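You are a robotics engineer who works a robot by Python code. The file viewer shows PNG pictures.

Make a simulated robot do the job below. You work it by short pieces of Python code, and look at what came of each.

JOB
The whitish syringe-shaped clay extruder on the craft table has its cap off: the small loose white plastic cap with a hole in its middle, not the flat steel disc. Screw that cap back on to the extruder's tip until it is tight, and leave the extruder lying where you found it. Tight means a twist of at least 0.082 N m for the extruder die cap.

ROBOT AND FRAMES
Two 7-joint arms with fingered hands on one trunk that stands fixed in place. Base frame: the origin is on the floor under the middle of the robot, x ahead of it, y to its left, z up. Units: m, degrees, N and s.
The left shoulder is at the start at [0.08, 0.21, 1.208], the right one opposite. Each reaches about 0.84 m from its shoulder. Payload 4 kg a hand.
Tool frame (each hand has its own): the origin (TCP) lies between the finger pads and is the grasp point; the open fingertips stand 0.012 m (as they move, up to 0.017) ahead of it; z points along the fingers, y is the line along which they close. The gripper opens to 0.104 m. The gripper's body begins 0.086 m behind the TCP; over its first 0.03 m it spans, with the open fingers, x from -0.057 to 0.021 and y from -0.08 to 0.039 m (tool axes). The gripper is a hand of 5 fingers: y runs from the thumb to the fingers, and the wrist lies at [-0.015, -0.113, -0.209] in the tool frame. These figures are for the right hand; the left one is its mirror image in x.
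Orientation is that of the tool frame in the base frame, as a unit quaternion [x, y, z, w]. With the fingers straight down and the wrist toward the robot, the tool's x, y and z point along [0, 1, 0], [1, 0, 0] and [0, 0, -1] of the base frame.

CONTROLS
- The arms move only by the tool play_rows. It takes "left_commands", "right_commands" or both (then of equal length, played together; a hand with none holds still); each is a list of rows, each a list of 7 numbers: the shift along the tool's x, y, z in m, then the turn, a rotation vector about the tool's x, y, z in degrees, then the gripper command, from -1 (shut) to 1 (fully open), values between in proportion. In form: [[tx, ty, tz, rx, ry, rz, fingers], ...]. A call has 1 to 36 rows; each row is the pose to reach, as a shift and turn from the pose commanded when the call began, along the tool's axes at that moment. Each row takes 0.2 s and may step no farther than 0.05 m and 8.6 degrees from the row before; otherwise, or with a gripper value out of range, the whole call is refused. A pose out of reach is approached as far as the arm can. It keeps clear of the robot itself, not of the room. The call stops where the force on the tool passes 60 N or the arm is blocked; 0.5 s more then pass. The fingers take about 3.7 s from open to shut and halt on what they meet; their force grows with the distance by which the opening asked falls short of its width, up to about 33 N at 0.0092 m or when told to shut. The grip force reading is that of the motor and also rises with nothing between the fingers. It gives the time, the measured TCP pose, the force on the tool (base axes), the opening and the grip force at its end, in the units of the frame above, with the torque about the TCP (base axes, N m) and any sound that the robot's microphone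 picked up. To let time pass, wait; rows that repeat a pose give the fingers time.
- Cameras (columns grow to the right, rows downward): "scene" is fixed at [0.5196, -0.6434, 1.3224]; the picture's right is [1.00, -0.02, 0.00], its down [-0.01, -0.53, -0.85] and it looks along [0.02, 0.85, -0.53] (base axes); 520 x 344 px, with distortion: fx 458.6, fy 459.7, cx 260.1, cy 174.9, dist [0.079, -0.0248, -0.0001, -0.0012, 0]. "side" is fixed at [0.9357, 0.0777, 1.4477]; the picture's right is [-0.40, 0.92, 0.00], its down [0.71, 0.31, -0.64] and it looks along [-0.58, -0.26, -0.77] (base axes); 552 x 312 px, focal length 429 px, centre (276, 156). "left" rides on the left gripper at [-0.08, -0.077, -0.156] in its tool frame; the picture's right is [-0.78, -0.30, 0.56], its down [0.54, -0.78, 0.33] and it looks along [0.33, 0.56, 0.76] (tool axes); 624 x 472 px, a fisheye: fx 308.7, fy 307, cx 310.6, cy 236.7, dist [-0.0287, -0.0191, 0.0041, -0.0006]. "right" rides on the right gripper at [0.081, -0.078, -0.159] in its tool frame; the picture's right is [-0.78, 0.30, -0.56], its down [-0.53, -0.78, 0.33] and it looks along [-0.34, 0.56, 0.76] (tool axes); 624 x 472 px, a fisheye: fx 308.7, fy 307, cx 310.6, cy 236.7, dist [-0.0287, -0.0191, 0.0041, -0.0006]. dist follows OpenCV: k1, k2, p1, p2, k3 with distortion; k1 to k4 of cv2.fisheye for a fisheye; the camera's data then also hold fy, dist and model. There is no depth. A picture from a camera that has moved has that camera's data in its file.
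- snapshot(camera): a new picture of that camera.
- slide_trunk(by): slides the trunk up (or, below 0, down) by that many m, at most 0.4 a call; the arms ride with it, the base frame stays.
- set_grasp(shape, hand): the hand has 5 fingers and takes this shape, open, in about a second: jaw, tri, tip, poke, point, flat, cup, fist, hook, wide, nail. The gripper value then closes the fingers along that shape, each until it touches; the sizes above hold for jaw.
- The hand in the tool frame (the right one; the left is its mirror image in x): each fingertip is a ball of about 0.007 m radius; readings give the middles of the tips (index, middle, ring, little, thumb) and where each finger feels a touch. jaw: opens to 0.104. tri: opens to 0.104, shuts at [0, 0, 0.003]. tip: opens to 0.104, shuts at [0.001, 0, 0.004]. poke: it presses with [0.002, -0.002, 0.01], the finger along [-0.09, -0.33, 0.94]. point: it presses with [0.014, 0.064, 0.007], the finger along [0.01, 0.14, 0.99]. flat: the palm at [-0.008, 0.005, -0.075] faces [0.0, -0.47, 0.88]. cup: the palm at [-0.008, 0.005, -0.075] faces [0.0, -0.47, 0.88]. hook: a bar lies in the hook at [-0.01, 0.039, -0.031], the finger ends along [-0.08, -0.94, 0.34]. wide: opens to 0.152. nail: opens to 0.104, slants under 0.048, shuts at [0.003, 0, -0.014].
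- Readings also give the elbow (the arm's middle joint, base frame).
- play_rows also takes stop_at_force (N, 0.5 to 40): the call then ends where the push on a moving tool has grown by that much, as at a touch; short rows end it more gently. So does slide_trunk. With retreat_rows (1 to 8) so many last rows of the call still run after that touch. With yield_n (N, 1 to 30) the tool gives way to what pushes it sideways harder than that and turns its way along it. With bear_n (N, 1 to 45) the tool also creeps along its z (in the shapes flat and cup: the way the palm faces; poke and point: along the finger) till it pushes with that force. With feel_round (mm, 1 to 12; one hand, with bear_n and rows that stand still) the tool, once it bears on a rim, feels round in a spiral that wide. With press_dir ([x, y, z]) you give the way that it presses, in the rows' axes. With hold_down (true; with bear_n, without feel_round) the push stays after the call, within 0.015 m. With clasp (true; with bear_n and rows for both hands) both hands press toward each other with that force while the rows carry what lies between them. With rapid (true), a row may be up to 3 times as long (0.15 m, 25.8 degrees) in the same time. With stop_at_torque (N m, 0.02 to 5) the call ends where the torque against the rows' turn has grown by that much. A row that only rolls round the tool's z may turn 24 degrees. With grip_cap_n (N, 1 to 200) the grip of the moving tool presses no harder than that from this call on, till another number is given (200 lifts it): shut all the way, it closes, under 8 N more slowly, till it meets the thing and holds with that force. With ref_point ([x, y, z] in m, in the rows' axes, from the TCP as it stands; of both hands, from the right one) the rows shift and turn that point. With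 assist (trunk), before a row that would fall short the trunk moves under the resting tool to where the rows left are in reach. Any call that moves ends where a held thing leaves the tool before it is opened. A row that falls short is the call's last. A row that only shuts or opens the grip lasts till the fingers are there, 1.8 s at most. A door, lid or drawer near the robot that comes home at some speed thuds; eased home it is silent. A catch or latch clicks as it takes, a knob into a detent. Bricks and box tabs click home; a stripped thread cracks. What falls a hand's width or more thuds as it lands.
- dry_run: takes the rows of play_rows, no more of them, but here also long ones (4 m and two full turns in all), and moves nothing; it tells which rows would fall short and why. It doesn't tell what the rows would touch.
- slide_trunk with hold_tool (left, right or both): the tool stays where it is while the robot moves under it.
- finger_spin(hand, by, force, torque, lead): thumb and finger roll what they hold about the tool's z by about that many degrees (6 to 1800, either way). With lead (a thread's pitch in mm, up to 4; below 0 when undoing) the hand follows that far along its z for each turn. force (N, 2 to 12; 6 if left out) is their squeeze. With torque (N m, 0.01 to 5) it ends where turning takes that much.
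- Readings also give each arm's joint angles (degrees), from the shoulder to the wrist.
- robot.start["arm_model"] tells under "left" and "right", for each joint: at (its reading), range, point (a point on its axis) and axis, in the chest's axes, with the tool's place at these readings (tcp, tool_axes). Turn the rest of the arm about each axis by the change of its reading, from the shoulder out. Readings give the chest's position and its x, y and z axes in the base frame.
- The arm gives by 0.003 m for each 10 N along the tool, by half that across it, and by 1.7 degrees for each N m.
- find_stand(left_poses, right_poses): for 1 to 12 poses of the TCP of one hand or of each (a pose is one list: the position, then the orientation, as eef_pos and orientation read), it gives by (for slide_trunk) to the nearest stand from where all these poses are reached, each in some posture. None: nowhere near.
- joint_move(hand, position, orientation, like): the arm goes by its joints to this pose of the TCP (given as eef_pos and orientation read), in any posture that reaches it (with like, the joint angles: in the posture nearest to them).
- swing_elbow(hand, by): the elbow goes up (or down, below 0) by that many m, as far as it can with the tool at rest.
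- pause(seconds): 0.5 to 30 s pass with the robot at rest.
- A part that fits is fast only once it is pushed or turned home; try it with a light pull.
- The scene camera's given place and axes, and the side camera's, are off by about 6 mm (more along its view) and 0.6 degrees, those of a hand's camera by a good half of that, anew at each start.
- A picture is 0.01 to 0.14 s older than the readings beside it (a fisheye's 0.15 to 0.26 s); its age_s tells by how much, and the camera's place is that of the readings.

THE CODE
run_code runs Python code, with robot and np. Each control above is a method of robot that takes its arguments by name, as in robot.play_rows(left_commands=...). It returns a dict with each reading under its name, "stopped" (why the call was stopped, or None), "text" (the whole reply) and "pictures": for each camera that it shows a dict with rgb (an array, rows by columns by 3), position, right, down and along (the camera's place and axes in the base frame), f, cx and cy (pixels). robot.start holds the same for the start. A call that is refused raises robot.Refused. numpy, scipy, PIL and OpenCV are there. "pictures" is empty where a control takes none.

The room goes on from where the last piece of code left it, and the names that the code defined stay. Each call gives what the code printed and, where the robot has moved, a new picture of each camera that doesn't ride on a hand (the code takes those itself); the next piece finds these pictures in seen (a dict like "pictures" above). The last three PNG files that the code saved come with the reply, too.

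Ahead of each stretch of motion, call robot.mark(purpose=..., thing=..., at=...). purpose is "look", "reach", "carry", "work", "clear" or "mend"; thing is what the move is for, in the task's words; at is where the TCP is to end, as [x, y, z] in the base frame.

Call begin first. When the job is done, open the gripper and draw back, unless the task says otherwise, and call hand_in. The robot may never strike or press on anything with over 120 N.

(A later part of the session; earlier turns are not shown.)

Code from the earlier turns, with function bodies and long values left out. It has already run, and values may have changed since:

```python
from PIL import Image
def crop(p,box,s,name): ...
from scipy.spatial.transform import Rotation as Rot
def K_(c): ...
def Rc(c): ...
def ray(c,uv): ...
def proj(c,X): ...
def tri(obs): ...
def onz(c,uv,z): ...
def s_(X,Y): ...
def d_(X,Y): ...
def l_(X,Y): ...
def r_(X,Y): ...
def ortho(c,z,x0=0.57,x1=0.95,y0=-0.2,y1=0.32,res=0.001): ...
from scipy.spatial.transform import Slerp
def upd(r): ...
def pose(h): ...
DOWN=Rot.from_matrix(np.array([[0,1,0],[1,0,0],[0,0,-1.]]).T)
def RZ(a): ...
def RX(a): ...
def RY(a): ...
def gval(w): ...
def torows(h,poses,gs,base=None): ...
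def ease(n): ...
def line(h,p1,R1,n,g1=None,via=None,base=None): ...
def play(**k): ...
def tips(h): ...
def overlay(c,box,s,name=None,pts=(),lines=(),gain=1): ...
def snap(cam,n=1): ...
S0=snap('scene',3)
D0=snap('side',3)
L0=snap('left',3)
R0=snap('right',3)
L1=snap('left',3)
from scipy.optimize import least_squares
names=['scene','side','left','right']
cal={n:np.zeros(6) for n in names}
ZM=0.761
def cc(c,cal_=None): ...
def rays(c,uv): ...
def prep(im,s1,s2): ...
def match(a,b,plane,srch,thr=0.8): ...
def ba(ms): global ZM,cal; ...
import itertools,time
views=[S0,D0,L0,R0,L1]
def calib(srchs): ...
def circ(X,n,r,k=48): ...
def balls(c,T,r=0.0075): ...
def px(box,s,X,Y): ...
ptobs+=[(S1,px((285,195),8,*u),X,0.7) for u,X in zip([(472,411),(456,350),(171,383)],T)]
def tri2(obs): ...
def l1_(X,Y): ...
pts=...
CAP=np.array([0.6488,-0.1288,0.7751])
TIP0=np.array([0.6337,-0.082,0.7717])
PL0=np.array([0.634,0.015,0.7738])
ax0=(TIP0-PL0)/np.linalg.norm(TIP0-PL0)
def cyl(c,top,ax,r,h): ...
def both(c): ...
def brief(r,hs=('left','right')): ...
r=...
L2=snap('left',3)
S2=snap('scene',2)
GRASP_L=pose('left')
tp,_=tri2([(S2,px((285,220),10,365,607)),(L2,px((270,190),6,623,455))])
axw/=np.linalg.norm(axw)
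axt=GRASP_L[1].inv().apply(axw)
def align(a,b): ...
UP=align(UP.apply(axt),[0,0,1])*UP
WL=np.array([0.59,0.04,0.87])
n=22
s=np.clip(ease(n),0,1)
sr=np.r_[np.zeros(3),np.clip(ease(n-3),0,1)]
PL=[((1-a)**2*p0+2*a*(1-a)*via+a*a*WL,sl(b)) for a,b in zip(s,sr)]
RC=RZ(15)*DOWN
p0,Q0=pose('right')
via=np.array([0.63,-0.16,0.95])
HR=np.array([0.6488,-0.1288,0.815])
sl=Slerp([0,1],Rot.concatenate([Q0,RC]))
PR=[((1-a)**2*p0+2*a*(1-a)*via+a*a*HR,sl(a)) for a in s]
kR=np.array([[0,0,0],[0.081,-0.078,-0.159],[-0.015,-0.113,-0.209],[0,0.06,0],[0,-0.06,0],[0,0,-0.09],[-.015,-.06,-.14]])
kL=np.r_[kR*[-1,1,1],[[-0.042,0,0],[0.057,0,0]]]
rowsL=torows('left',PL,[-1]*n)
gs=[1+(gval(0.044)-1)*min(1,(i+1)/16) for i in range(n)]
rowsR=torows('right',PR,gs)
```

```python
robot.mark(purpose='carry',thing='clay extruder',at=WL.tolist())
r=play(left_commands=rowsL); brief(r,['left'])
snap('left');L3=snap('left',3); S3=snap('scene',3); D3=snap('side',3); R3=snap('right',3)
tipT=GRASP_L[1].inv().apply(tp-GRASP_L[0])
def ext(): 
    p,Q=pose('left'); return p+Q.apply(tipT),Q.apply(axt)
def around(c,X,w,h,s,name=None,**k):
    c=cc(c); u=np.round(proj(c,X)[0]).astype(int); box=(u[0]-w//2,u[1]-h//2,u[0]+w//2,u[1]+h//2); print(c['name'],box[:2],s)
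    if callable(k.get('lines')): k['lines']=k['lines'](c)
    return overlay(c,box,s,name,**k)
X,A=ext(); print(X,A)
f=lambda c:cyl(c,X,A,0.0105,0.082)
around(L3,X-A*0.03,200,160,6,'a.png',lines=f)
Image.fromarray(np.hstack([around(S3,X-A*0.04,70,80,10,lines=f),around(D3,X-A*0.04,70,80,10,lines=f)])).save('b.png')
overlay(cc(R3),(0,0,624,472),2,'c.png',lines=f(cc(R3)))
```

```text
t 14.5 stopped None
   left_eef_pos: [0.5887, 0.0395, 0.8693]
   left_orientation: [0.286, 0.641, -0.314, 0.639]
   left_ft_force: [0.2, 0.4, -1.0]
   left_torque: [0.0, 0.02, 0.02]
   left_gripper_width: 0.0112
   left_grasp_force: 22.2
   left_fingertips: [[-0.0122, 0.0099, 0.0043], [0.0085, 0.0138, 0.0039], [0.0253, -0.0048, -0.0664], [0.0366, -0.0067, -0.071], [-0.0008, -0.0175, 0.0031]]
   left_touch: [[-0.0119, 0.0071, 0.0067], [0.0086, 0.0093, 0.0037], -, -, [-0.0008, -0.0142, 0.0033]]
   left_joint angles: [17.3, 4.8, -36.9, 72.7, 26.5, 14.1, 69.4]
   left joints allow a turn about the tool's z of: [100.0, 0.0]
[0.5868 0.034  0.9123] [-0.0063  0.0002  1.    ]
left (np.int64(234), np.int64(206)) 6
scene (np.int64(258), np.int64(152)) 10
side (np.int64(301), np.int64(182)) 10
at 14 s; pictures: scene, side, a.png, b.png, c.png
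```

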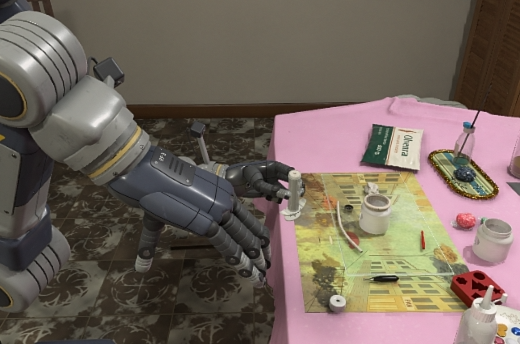

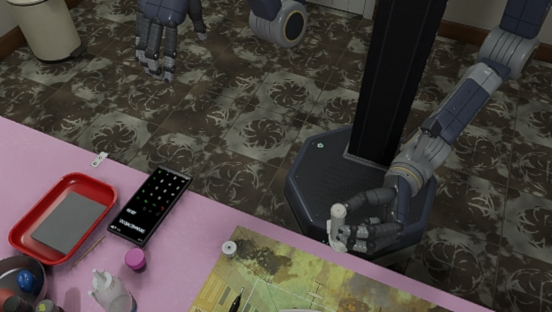

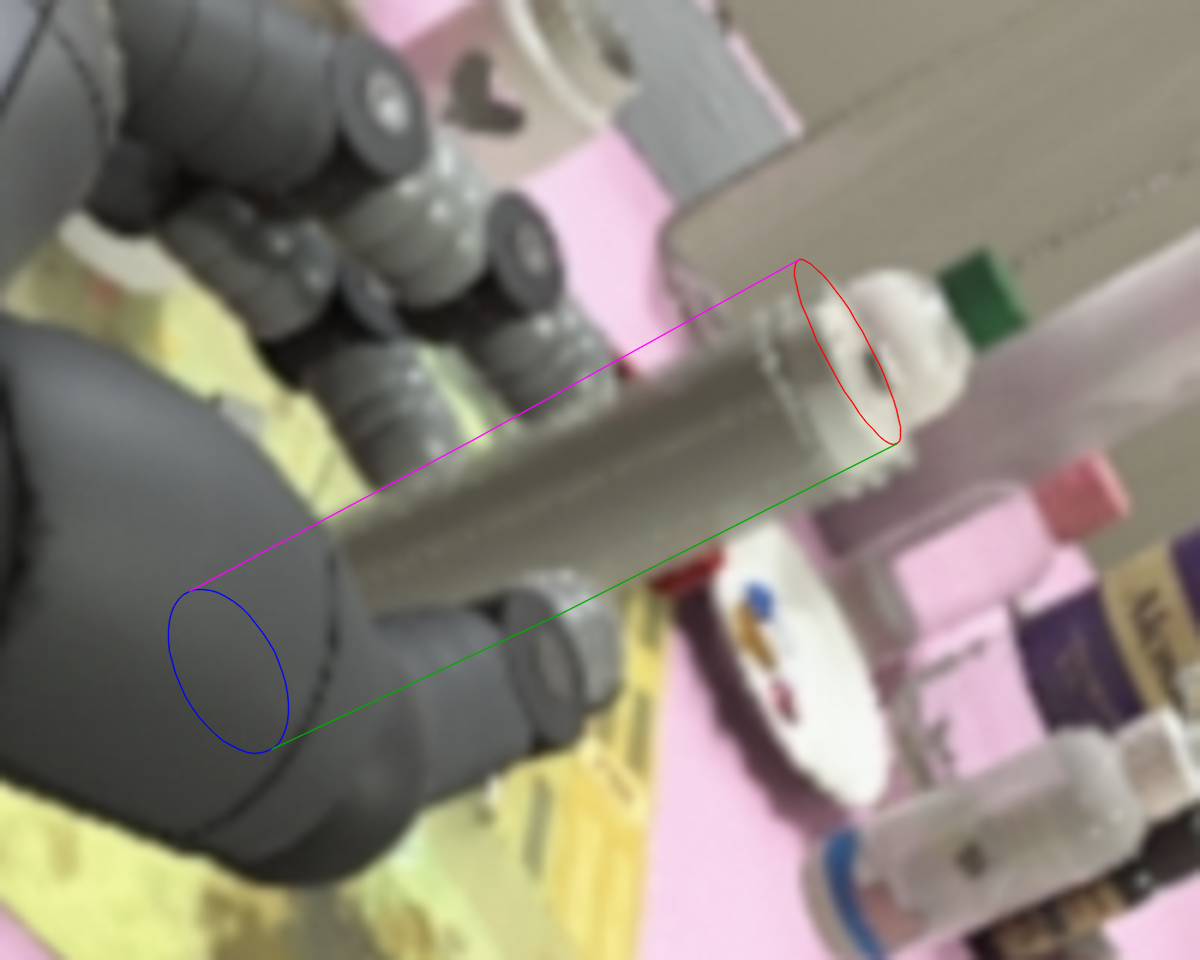

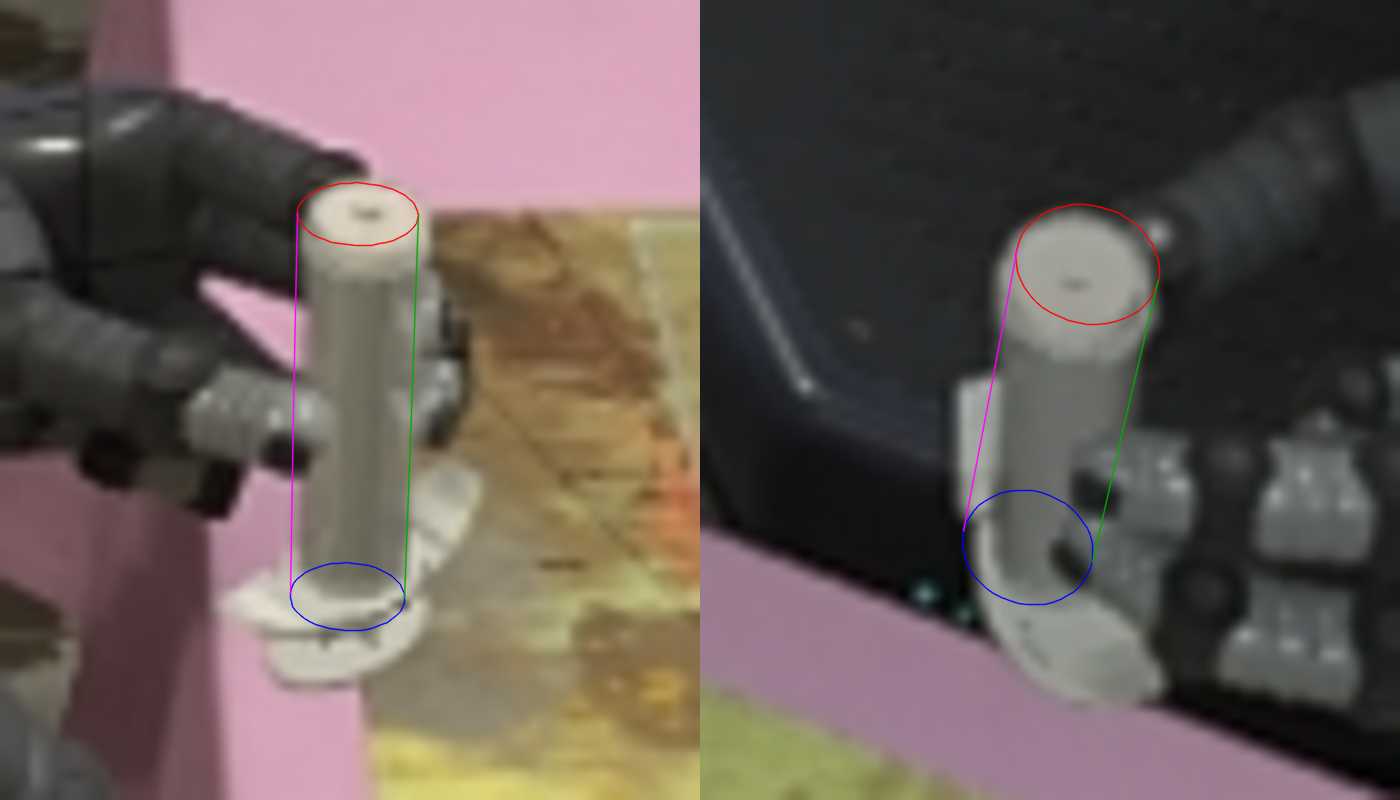

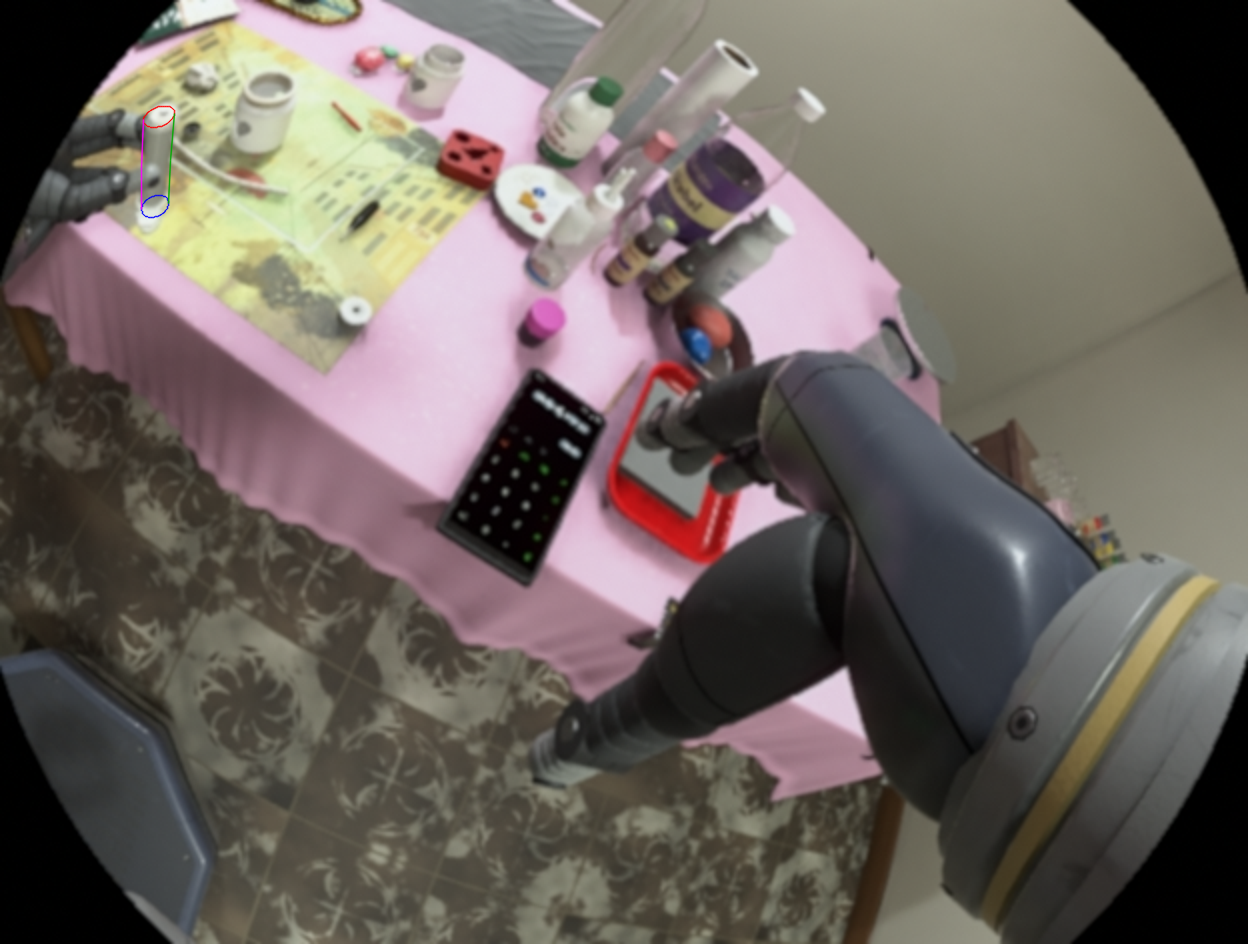

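```python
robot.mark(purpose='reach',thing='extruder die cap',at=[0.6488,-0.1288,0.773])
r=upd(robot.set_grasp(shape='tip',hand='right')); brief(r)
snap('left');L4=snap('left',3); S4=snap('scene',3); D4=snap('side',3)
a=overlay(L3,(290,220,410,340),6); b=overlay(L4,(290,220,410,340),6)
Image.fromarray(np.hstack([a,b])).save('a.png')
Image.fromarray(np.hstack([overlay(S4,(268,160,318,230),14),overlay(D4,(315,192,365,262),14,gain=1.4)])).save('b.png')
```

```text
t 15.4 stopped None
   left_eef_pos: [0.5886, 0.0404, 0.8702]
   left_orientation: [0.285, 0.641, -0.314, 0.64]
   left_ft_force: [-0.2, 1.4, -1.0]
   left_torque: [0.02, -0.02, -0.01]
   left_gripper_width: 0.0102
   left_grasp_force: 22.1
   left_fingertips: [[-0.0153, 0.0074, 0.0029], [0.0085, 0.0138, 0.0039], [0.0253, -0.0048, -0.0664], [0.0366, -0.0067, -0.071], [-0.0013, -0.0195, 0.0034]]
   left_touch: [[-0.0153, 0.0036, 0.005], [0.0092, 0.009, 0.0052], -, -, [-0.0016, -0.0136, 0.0051]]
   left_joint angles: [17.2, 4.8, -36.7, 72.8, 26.6, 14.1, 69.2]
   right_eef_pos: [0.4651, -0.2895, 1.0031]
   right_orientation: [0.708, 0.706, -0.001, -0.001]
   right_ft_force: [0.0, 0.5, 0.2]
   right_torque: [-0.01, -0.01, 0.01]
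   right_gripper_width: 0.103
   right_grasp_force: 0.0
   right_fingertips: [[0.0007, 0.0575, 0.0029], [-0.0086, -0.0034, -0.0451], [-0.0253, -0.0072, -0.0521], [-0.0363, -0.0101, -0.0547], [0.0002, -0.0596, 0.0021]]
   right_joint angles: [6.2, 34.3, 15.8, 115.6, 4.7, -114.1, -18.8]
at 15 s; pictures: scene, side, a.png, b.png
```

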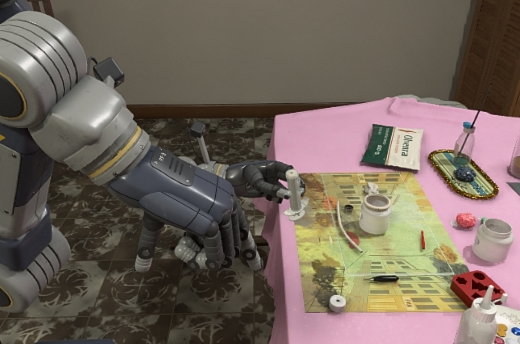

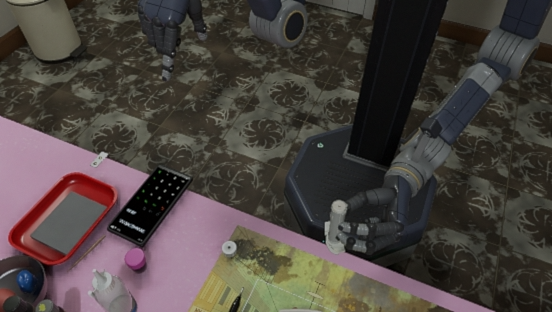

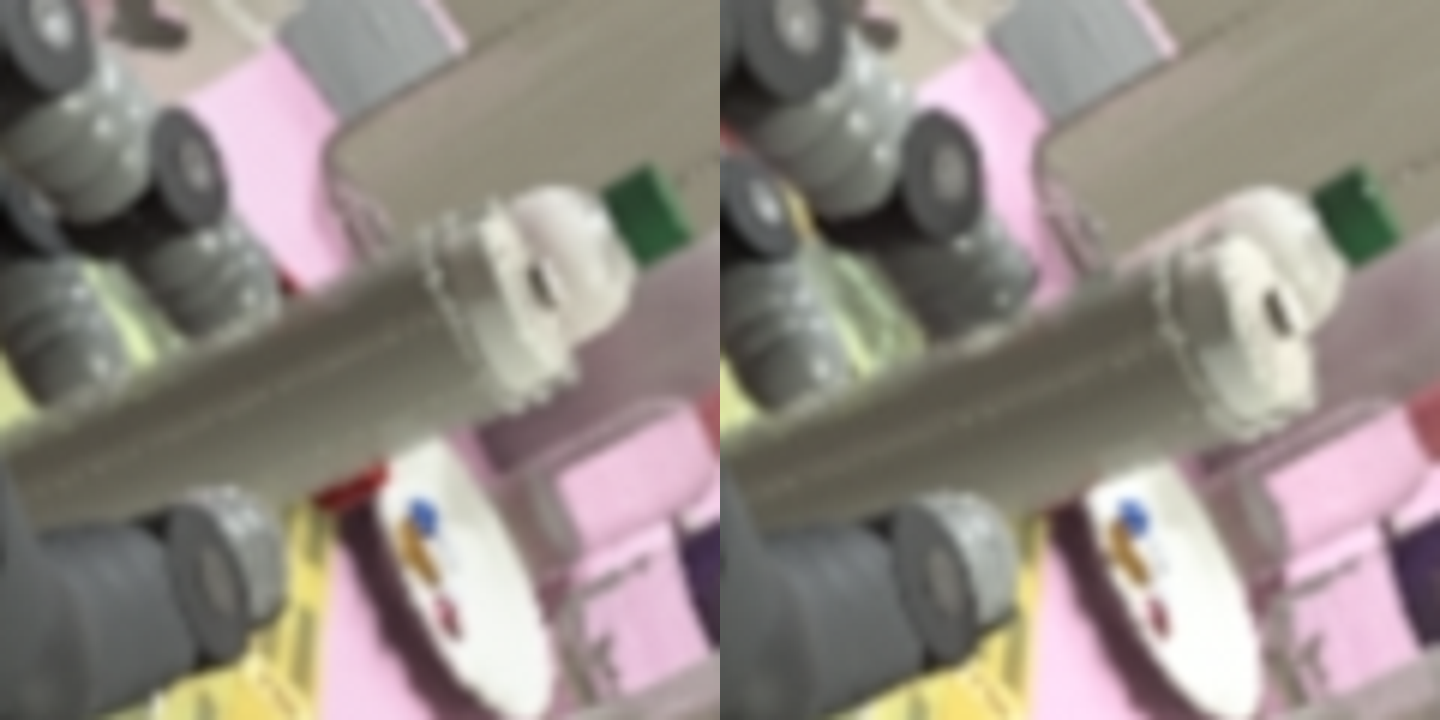

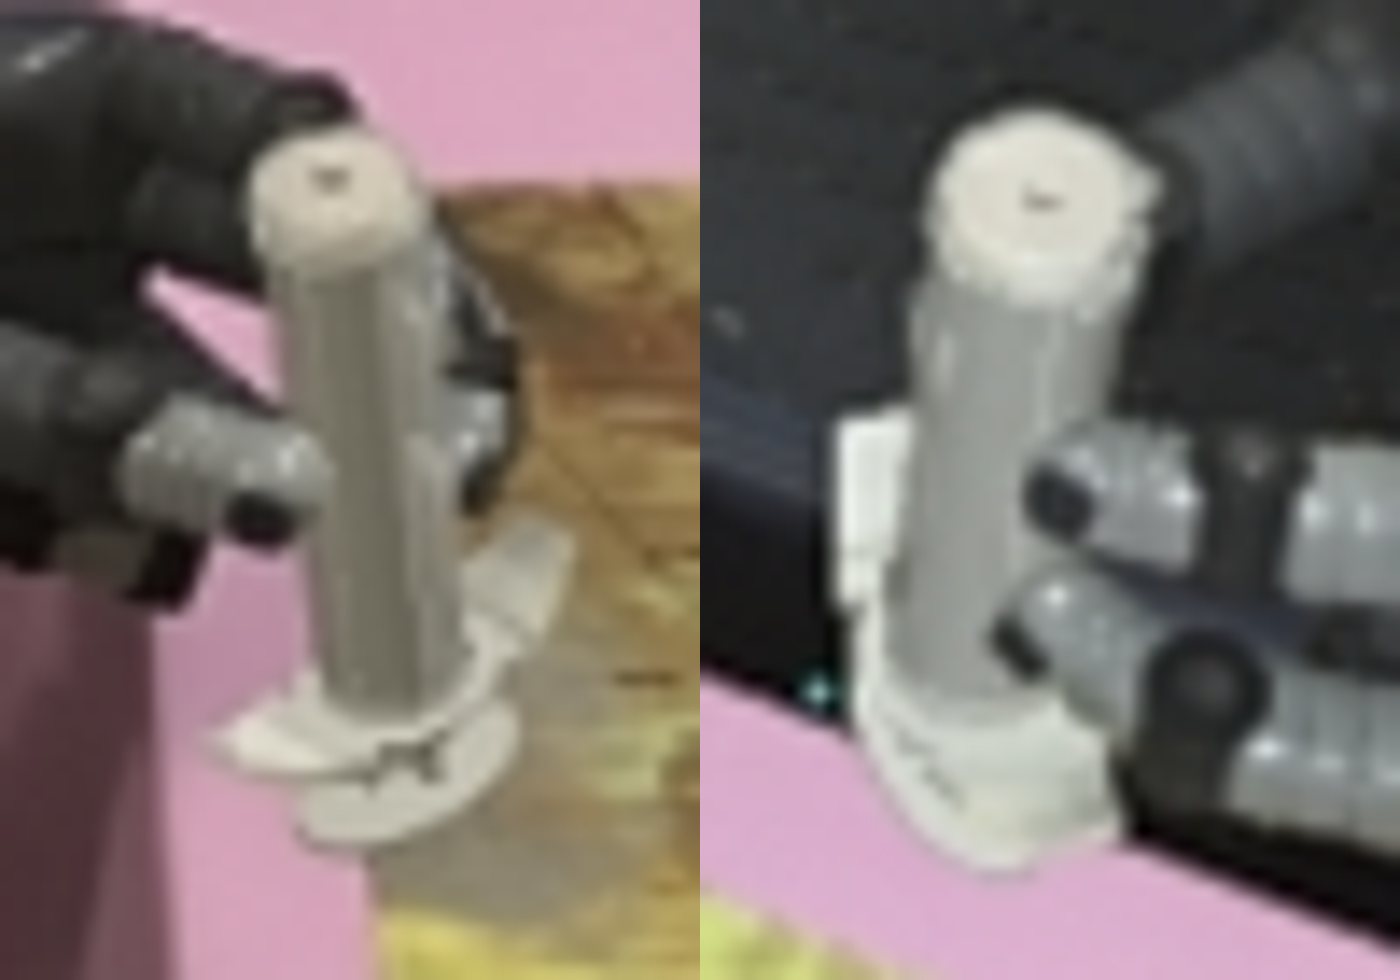

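```python
def lf(r): print(r['t'],r['left_gripper_width'],r['left_grasp_force'],np.array(r['left_fingertips'])[[0,1,4]].tolist(),r.get('left_touch'))
r=upd(robot.pause(seconds=0.5)); lf(r)
L5=snap('left',1)
a=overlay(L4,(290,220,410,340),6); b=overlay(L5,(290,220,410,340),6)
Image.fromarray(np.hstack([a,b])).save('a.png')
```

```text
15.9 0.011 21.9 [[-0.0109, 0.0102, 0.004], [0.0095, 0.0107, 0.0025], [-0.0041, -0.0192, 0.0035]] [[-0.0113, 0.0059, 0.0052], [0.0091, 0.0061, 0.0042], None, None, [-0.0038, -0.0145, 0.0048]]
at 16 s; pictures: scene, side, a.png
```

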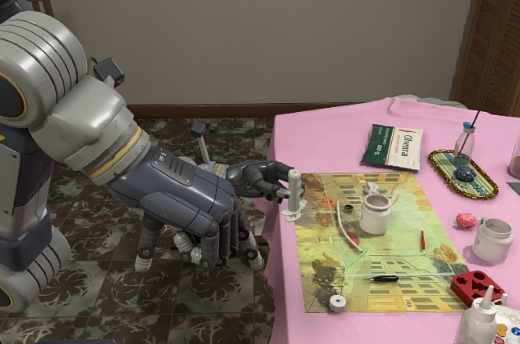

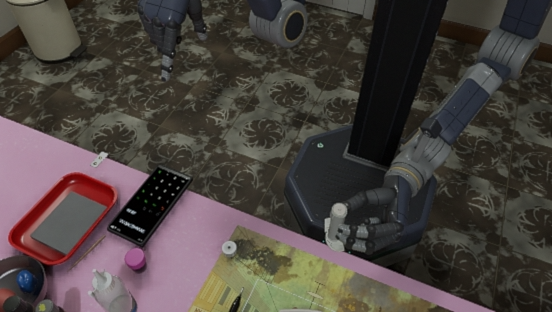

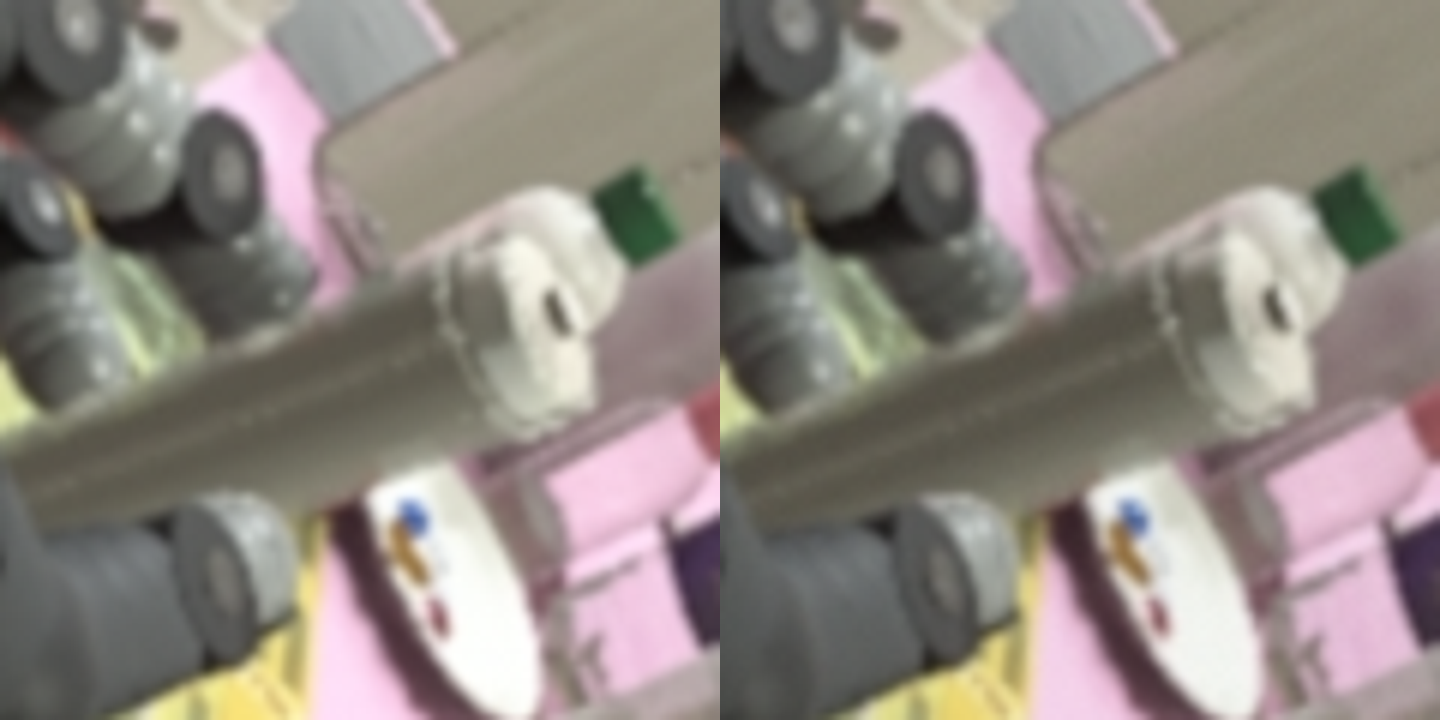

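```python
ims=[]
r=play(left_commands=[[0,0,0,0,0,0,-1]]*2,grip_cap_n=14); lf(r); ims.append(np.vstack([overlay(snap('scene'),(268,160,318,230),7),overlay(snap('side'),(315,192,365,262),7,gain=1.4)]))
for i in range(3):
    r=upd(robot.pause(seconds=0.5)); lf(r); ims.append(np.vstack([overlay(snap('scene'),(268,160,318,230),7),overlay(snap('side'),(315,192,365,262),7,gain=1.4)]))
Image.fromarray(np.hstack(ims)).save('a.png')
```

```text
16.8 0.0115 14.7 [[-0.0094, 0.011, 0.0043], [0.0074, 0.0139, 0.0039], [-0.0016, -0.0169, 0.0031]] [[-0.0093, 0.0062, 0.0042], [0.0092, 0.0077, 0.0062], None, None, [-0.0037, -0.0121, 0.0047]]
17.3 0.0116 13.7 [[-0.009, 0.0101, 0.0044], [0.0074, 0.0139, 0.0039], [-0.0016, -0.0169, 0.0031]] [[-0.0094, 0.0059, 0.0054], [0.0085, 0.0077, 0.0062], None, None, [-0.0016, -0.0117, 0.0046]]
17.8 0.0116 13.7 [[-0.009, 0.0101, 0.0044], [0.0074, 0.0139, 0.0039], [-0.0016, -0.0169, 0.0031]] [[-0.0092, 0.0065, 0.0051], [0.0082, 0.0071, 0.006], None, None, [-0.0014, -0.0119, 0.0053]]
18.3 0.0117 14.5 [[-0.0076, 0.0107, 0.0049], [0.0074, 0.0139, 0.0039], [-0.0009, -0.0167, 0.003]] [[-0.0078, 0.0061, 0.0053], [0.0085, 0.0082, 0.0059], None, None, [-0.002, -0.0119, 0.005]]
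at 18 s; pictures: scene, side, a.png
```

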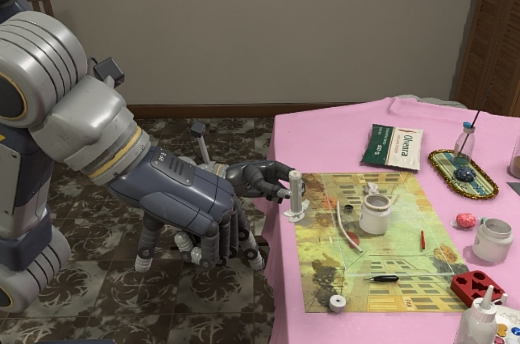

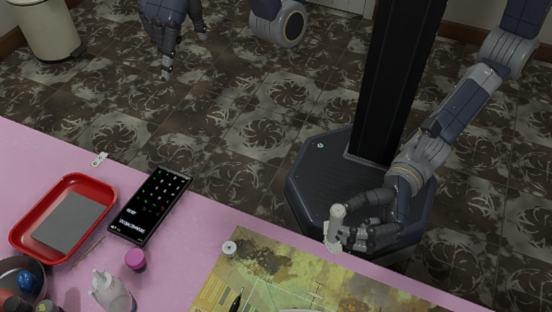

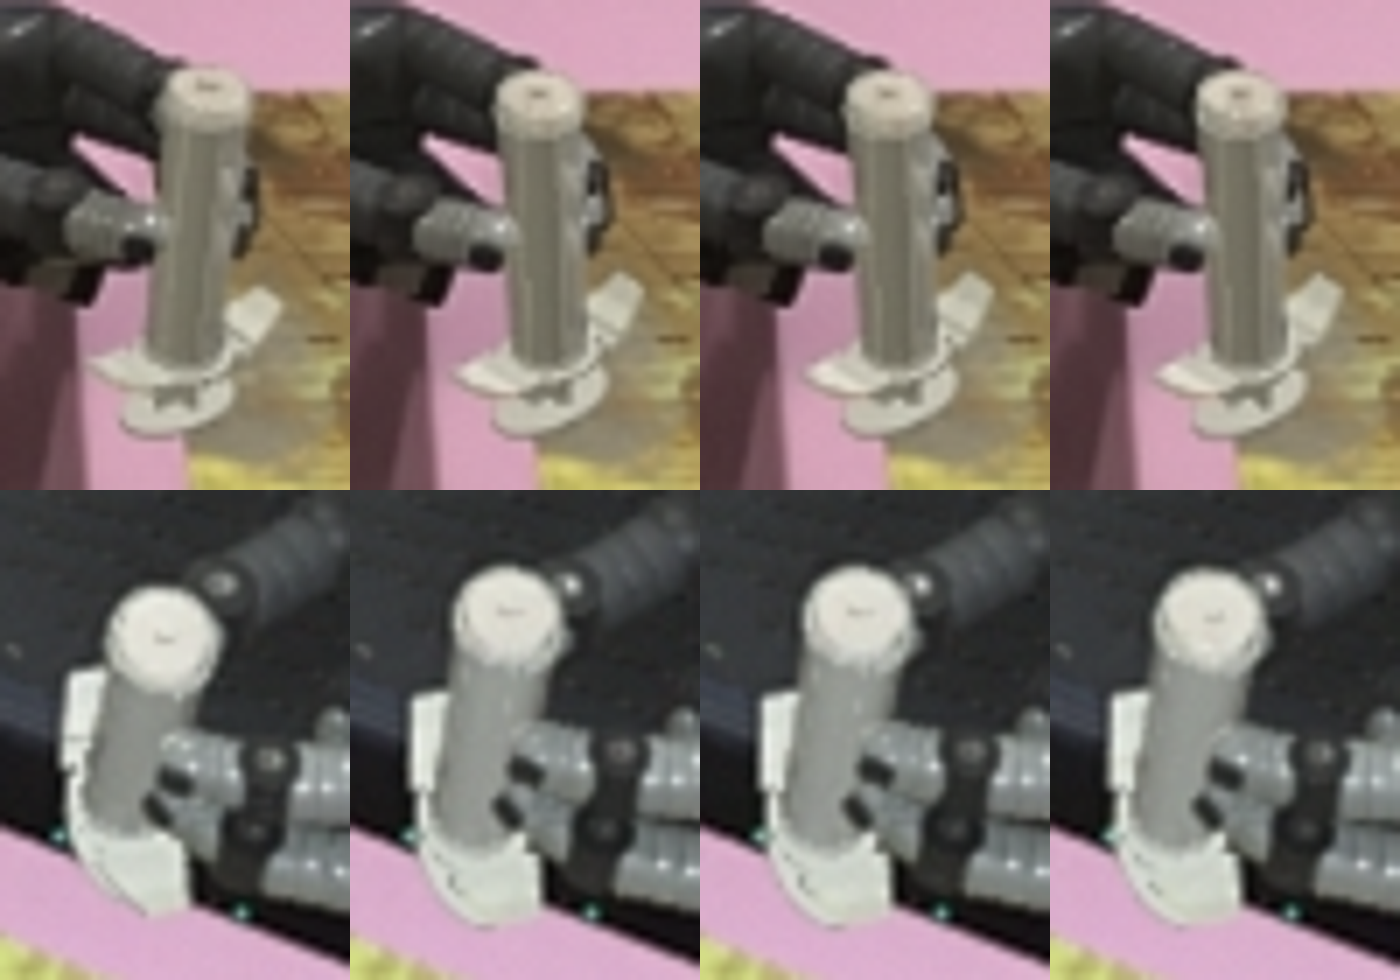

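```python
L5=snap('left',3); S5=snap('scene',3); D5=snap('side',3); R5=snap('right',3)
robot.mark(purpose='reach',thing='extruder die cap',at=[0.6488,-0.1288,0.773])
r=play(right_commands=torows('right',PR,gs)); brief(r)
snap('right');R6=snap('right',3); L6=snap('left',3); D6=snap('side',3)
overlay(cc(R6),(200,190,400,390),6,'a.png',[tips('right')],lines=cyl(cc(R6),CAP,[0,0,1],0.013,0.014))
Image.fromarray(np.hstack([overlay(L5,(290,220,410,340),6),overlay(L6,(290,220,410,340),6)])).save('b.png')
Image.fromarray(np.hstack([overlay(S5,(268,160,318,230),14),overlay(D5,(315,192,365,262),14,gain=1.4)])).save('c.png')
```

```text
t 23.8 stopped None
   left_eef_pos: [0.5887, 0.0407, 0.8702]
   left_orientation: [0.286, 0.64, -0.314, 0.641]
   left_ft_force: [-0.1, 0.0, -1.0]
   left_torque: [-0.01, 0.0, -0.02]
   left_gripper_width: 0.0126
   left_grasp_force: 14.2
   left_fingertips: [[-0.0089, 0.0099, 0.0029], [0.0074, 0.0139, 0.0039], [0.0253, -0.0048, -0.0664], [0.0366, -0.0067, -0.071], [-0.0009, -0.0167, 0.003]]
   left_touch: [[-0.008, 0.0064, 0.0051], [0.0101, 0.0089, 0.0048], -, -, [-0.0009, -0.0123, 0.0047]]
   left_joint angles: [17.2, 4.7, -36.7, 72.8, 26.6, 14.1, 69.2]
   right_eef_pos: [0.6478, -0.1283, 0.8145]
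   right_orientation: [0.608, 0.794, 0.002, 0.001]
   right_ft_force: [0.8, 0.3, -0.4]
   right_torque: [0.02, 0.03, 0.02]
   right_gripper_width: 0.0453
   right_grasp_force: 0.1
   right_fingertips: [[0.0, 0.0306, 0.004], [-0.0094, -0.004, -0.0477], [-0.0247, -0.0072, -0.0556], [-0.0367, -0.0077, -0.0618], [-0.0002, -0.0294, 0.0022]]
   right_joint angles: [-8.1, 37.6, 6.4, 61.9, 4.6, -62.8, -14.1]
   right joints allow a turn about the tool's z of: [90.0, -70.0]
at 24 s; pictures: scene, side, a.png, b.png, c.png
```

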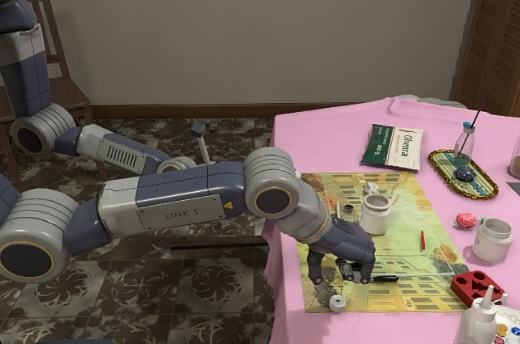

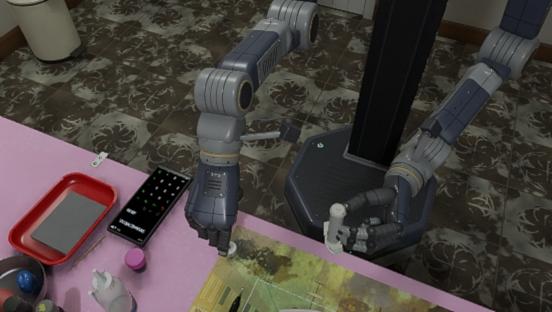

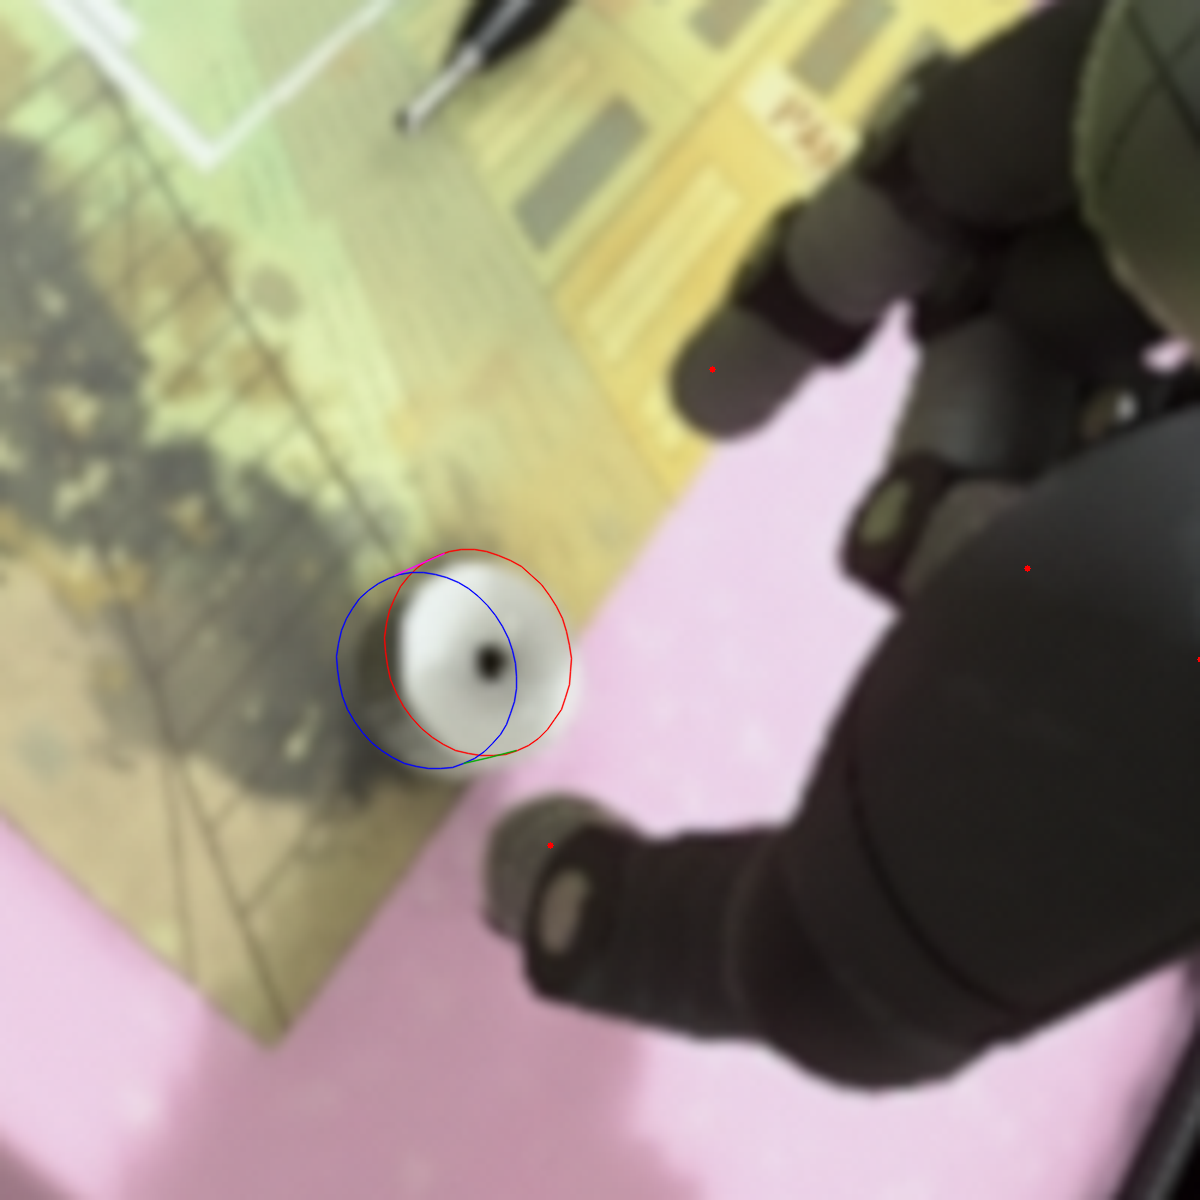

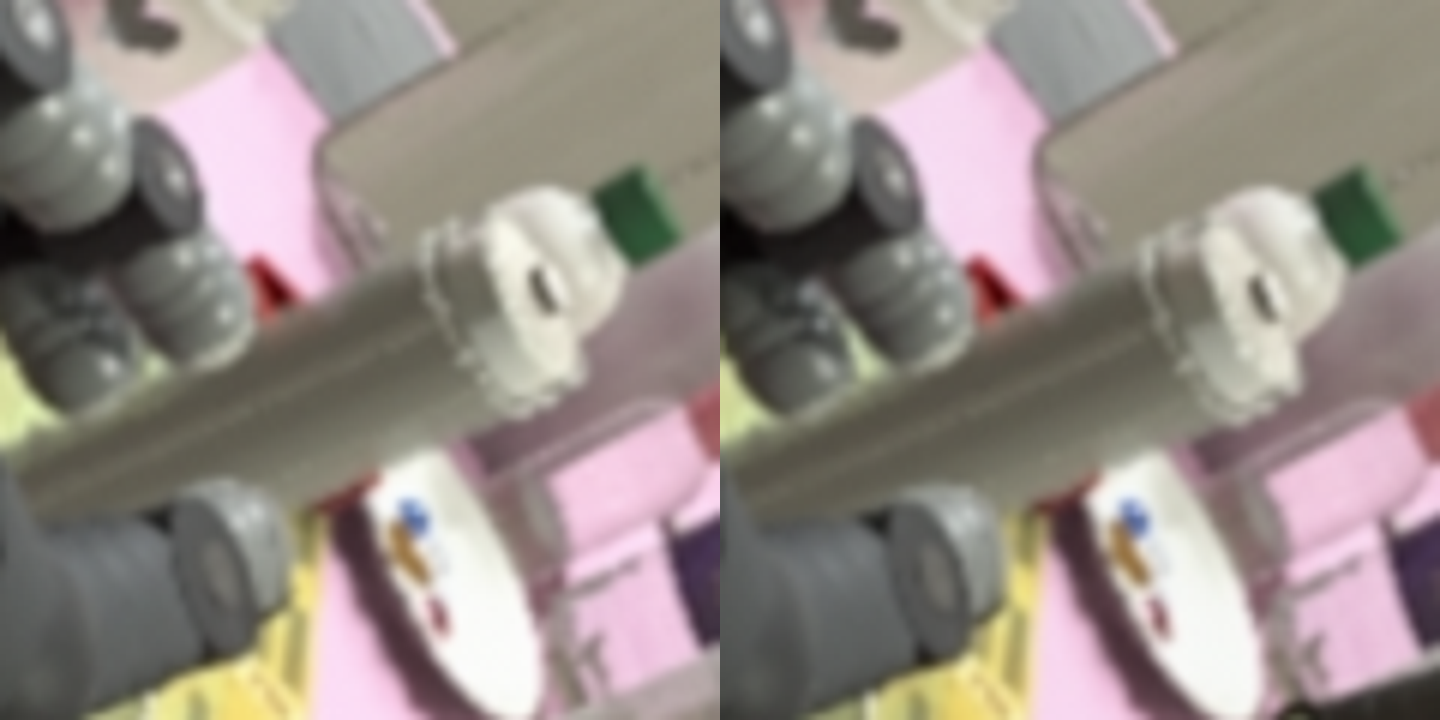

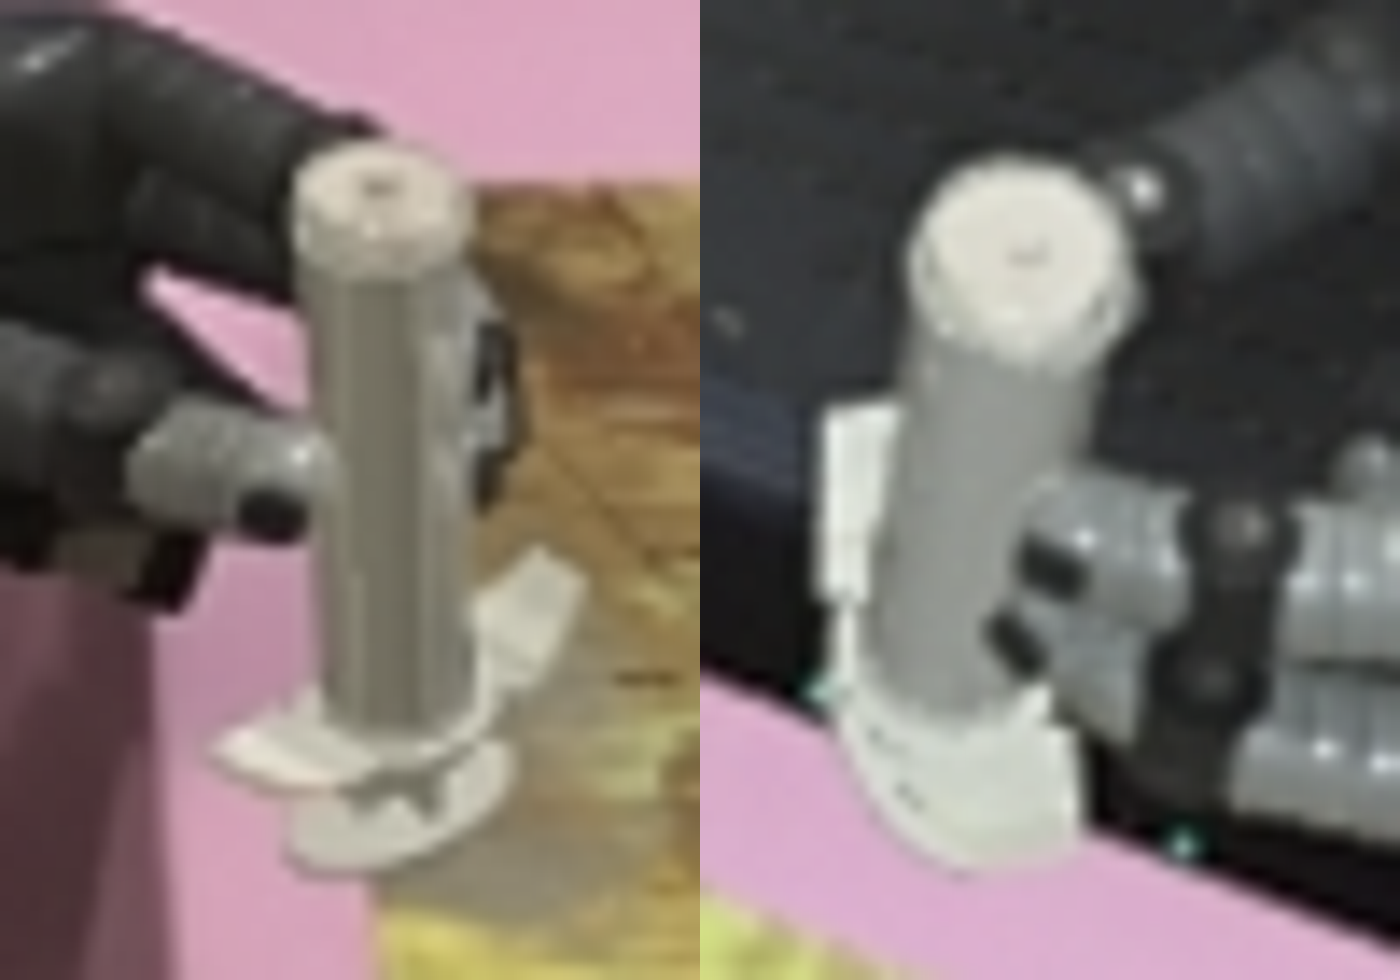

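```python
S6=snap('scene',3)
TR=tips('right')[[0,4]]
ptobs+=[(R6,px((200,190),6,*u),X,1.3) for u,X in zip([(727,384),(553,862)],TR)]
# BA with per-view pose noise for the hand cameras
def cc(c,cal_=None,dv=None):
    e=(cal_ or cal)[c['name']]+(c.get('dv',0) if dv is None else dv.get(id(c),0)); d=dict(c); M=Rc(c)
    U,_,Vt=np.linalg.svd(M); M=U@Vt
    d['position']=np.array(c['position'])+M@e[:3]
    d['right'],d['down'],d['along']=(M@Rot.from_rotvec(e[3:]).as_matrix()).T
    return d
def ba(ms):
    global cal,ZM
    hv=[v for v in views if v['name'] in('left','right')]
    def f(x,det=False):
        c={n:x[6*i:6*i+6] for i,n in enumerate(names)}; dv={id(v):x[25+6*i:31+6*i] for i,v in enumerate(hv)}; out=[]
        C={id(v):cc(v,c,dv) for v in views}
        for m in ms:
            A,B=C[id(m['a'])],C[id(m['b'])]; z=x[24] if m['plane']=='mat' else 0
            da=m['ra']@Rc(A).T; db=m['rb']@Rc(B).T
            ta=(z-A['position'][2])/da[:,2]; tb=(z-B['position'][2])/db[:,2]
            e=(A['position']+da*ta[:,None]-B['position']-db*tb[:,None])[:,:2]
            sig=0.4*np.hypot(ta/A['f']/np.sqrt(abs(da[:,2])),tb/B['f']/np.sqrt(abs(db[:,2])))
            out.append((e/sig[:,None]).ravel())
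        if det: return out
        for v,uv,X,s in ptobs:
            out.append((proj(cc(v,c,{}),X)[0]-uv)/s)
        out=[np.sign(o)*np.sqrt(2.25*np.log1p(o*o/2.25)) for o in out]
        for n in names:
            k=1 if n in('scene','side') else 0.55
            out.append(c[n]/(k*np.array([.004,.004,.008,.007,.007,.007])))
        for v in hv: out.append(dv[id(v)]/np.array([.0007]*3+[.002]*3))
        return np.concatenate(out)
    x0=np.r_[np.concatenate([cal[n] for n in names]),ZM,np.concatenate([v.get('dv',np.zeros(6)) for v in hv])]
    s=least_squares(f,x0,x_scale=0.003,max_nfev=30)
    cal={n:s.x[6*i:6*i+6] for i,n in enumerate(names)}; ZM=s.x[24]
    for i,v in enumerate(hv): v['dv']=s.x[25+6*i:31+6*i]; print('  dv',v['name'],v['dv'])
    sd=np.sqrt(np.diag(np.linalg.inv(s.jac.T@s.jac)))
    print('ZM',ZM,sd[24]); 
    for i,n in enumerate(names): print(n,cal[n],sd[6*i:6*i+6])
    print([(m['a']['name'][:2]+m['b']['name'][:2],m['plane'][0],len(e)//2,round(float(np.median(abs(e))),2)) for m,e in zip(ms,f(s.x,True))])
views=[S0,D0,L0,R0,L1,L2,R6,L5]
t=time.time(); calib([4]); print(time.time()-t)
pts['hole']+= [(R6,px((200,190),6,490,662)),(L2,px((270,190),6,910,50))]
CAP,e=tri2(pts['hole']); print(CAP,e)
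overlay(cc(S6),(300,250,385,320),12,'a.png',[TR],lines=balls(cc(S6),TR,0.007)+cyl(cc(S6),CAP,[0,0,1],0.013,0.014),gain=1.4)
overlay(R6,(0,0,624,472),2,'b.png')
```

```text
dv left [ 0.0008 -0.0003  0.0002  0.0013 -0.0009 -0.0013]
  dv right [ 0.0013  0.0007 -0.0012 -0.0006  0.0004 -0.0013]
  dv left [ 0.001  -0.0006  0.001   0.0001 -0.0001 -0.    ]
  dv left [-0.0013  0.0006 -0.0007  0.0007  0.0009 -0.    ]
  dv right [-0.0007  0.0003  0.0011 -0.0008  0.0002  0.0009]
  dv left [-0.0009 -0.0006 -0.0006 -0.001   0.0017 -0.0002]
ZM 0.7619971108488657 0.0005359155824369944
scene [ 0.0048 -0.0017 -0.0085  0.0035 -0.0098  0.0039] [0.001  0.0007 0.0013 0.0006 0.0012 0.0008]
side [ 0.004   0.0092 -0.0036  0.0095  0.0028 -0.0047] [0.0023 0.002  0.0012 0.0026 0.0029 0.0015]
left [-0.002   0.0013 -0.0096 -0.0032  0.0074 -0.0049] [0.0004 0.0004 0.0008 0.0011 0.0011 0.0013]
right [-0.0015  0.0025  0.0027 -0.0003 -0.002  -0.0005] [0.0006 0.0005 0.0008 0.0015 0.0014 0.0016]
[('scsi', 'm', 49, 0.24), ('scle', 'm', 220, 0.19), ('scle', 'f', 8, 0.58), ('scri', 'm', 231, 0.19), ('scle', 'm', 100, 0.27), ('scle', 'm', 81, 0.32), ('scri', 'm', 92, 0.32), ('scle', 'm', 19, 0.58), ('sile', 'm', 50, 0.31), ('siri', 'm', 50, 0.38), ('sile', 'm', 35, 0.32), ('sile', 'm', 19, 0.5), ('siri', 'm', 19, 0.52), ('leri', 'm', 203, 0.15), ('leri', 'f', 32, 0.26), ('lele', 'm', 106, 0.27), ('lele', 'f', 19, 0.36), ('lele', 'm', 88, 0.25), ('lele', 'f', 16, 0.33), ('leri', 'm', 91, 0.26), ('leri', 'f', 15, 0.4), ('lele', 'm', 4, 0.58), ('rile', 'm', 93, 0.18), ('rile', 'f', 18, 0.38), ('rile', 'm', 80, 0.21), ('rile', 'f', 15, 0.47), ('riri', 'm', 94, 0.26), ('riri', 'f', 15, 0.33), ('rile', 'm', 15, 0.84), ('lele', 'm', 72, 0.2), ('lele', 'f', 26, 0.29), ('leri', 'm', 51, 0.22), ('leri', 'f', 16, 0.44),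 ('lele', 'm', 5, 0.67), ('leri', 'm', 27, 0.45), ('leri', 'f', 17, 0.41), ('lele', 'm', 14, 0.83), ('rile', 'm', 10, 0.29)]
16.847543001174927
[ 0.6491 -0.1301  0.7758] [0.0003, 0.0004, 0.0005, 0.0001, 0.0003, 0.0005, 0.0002]
at 24 s; pictures: a.png, b.png
```

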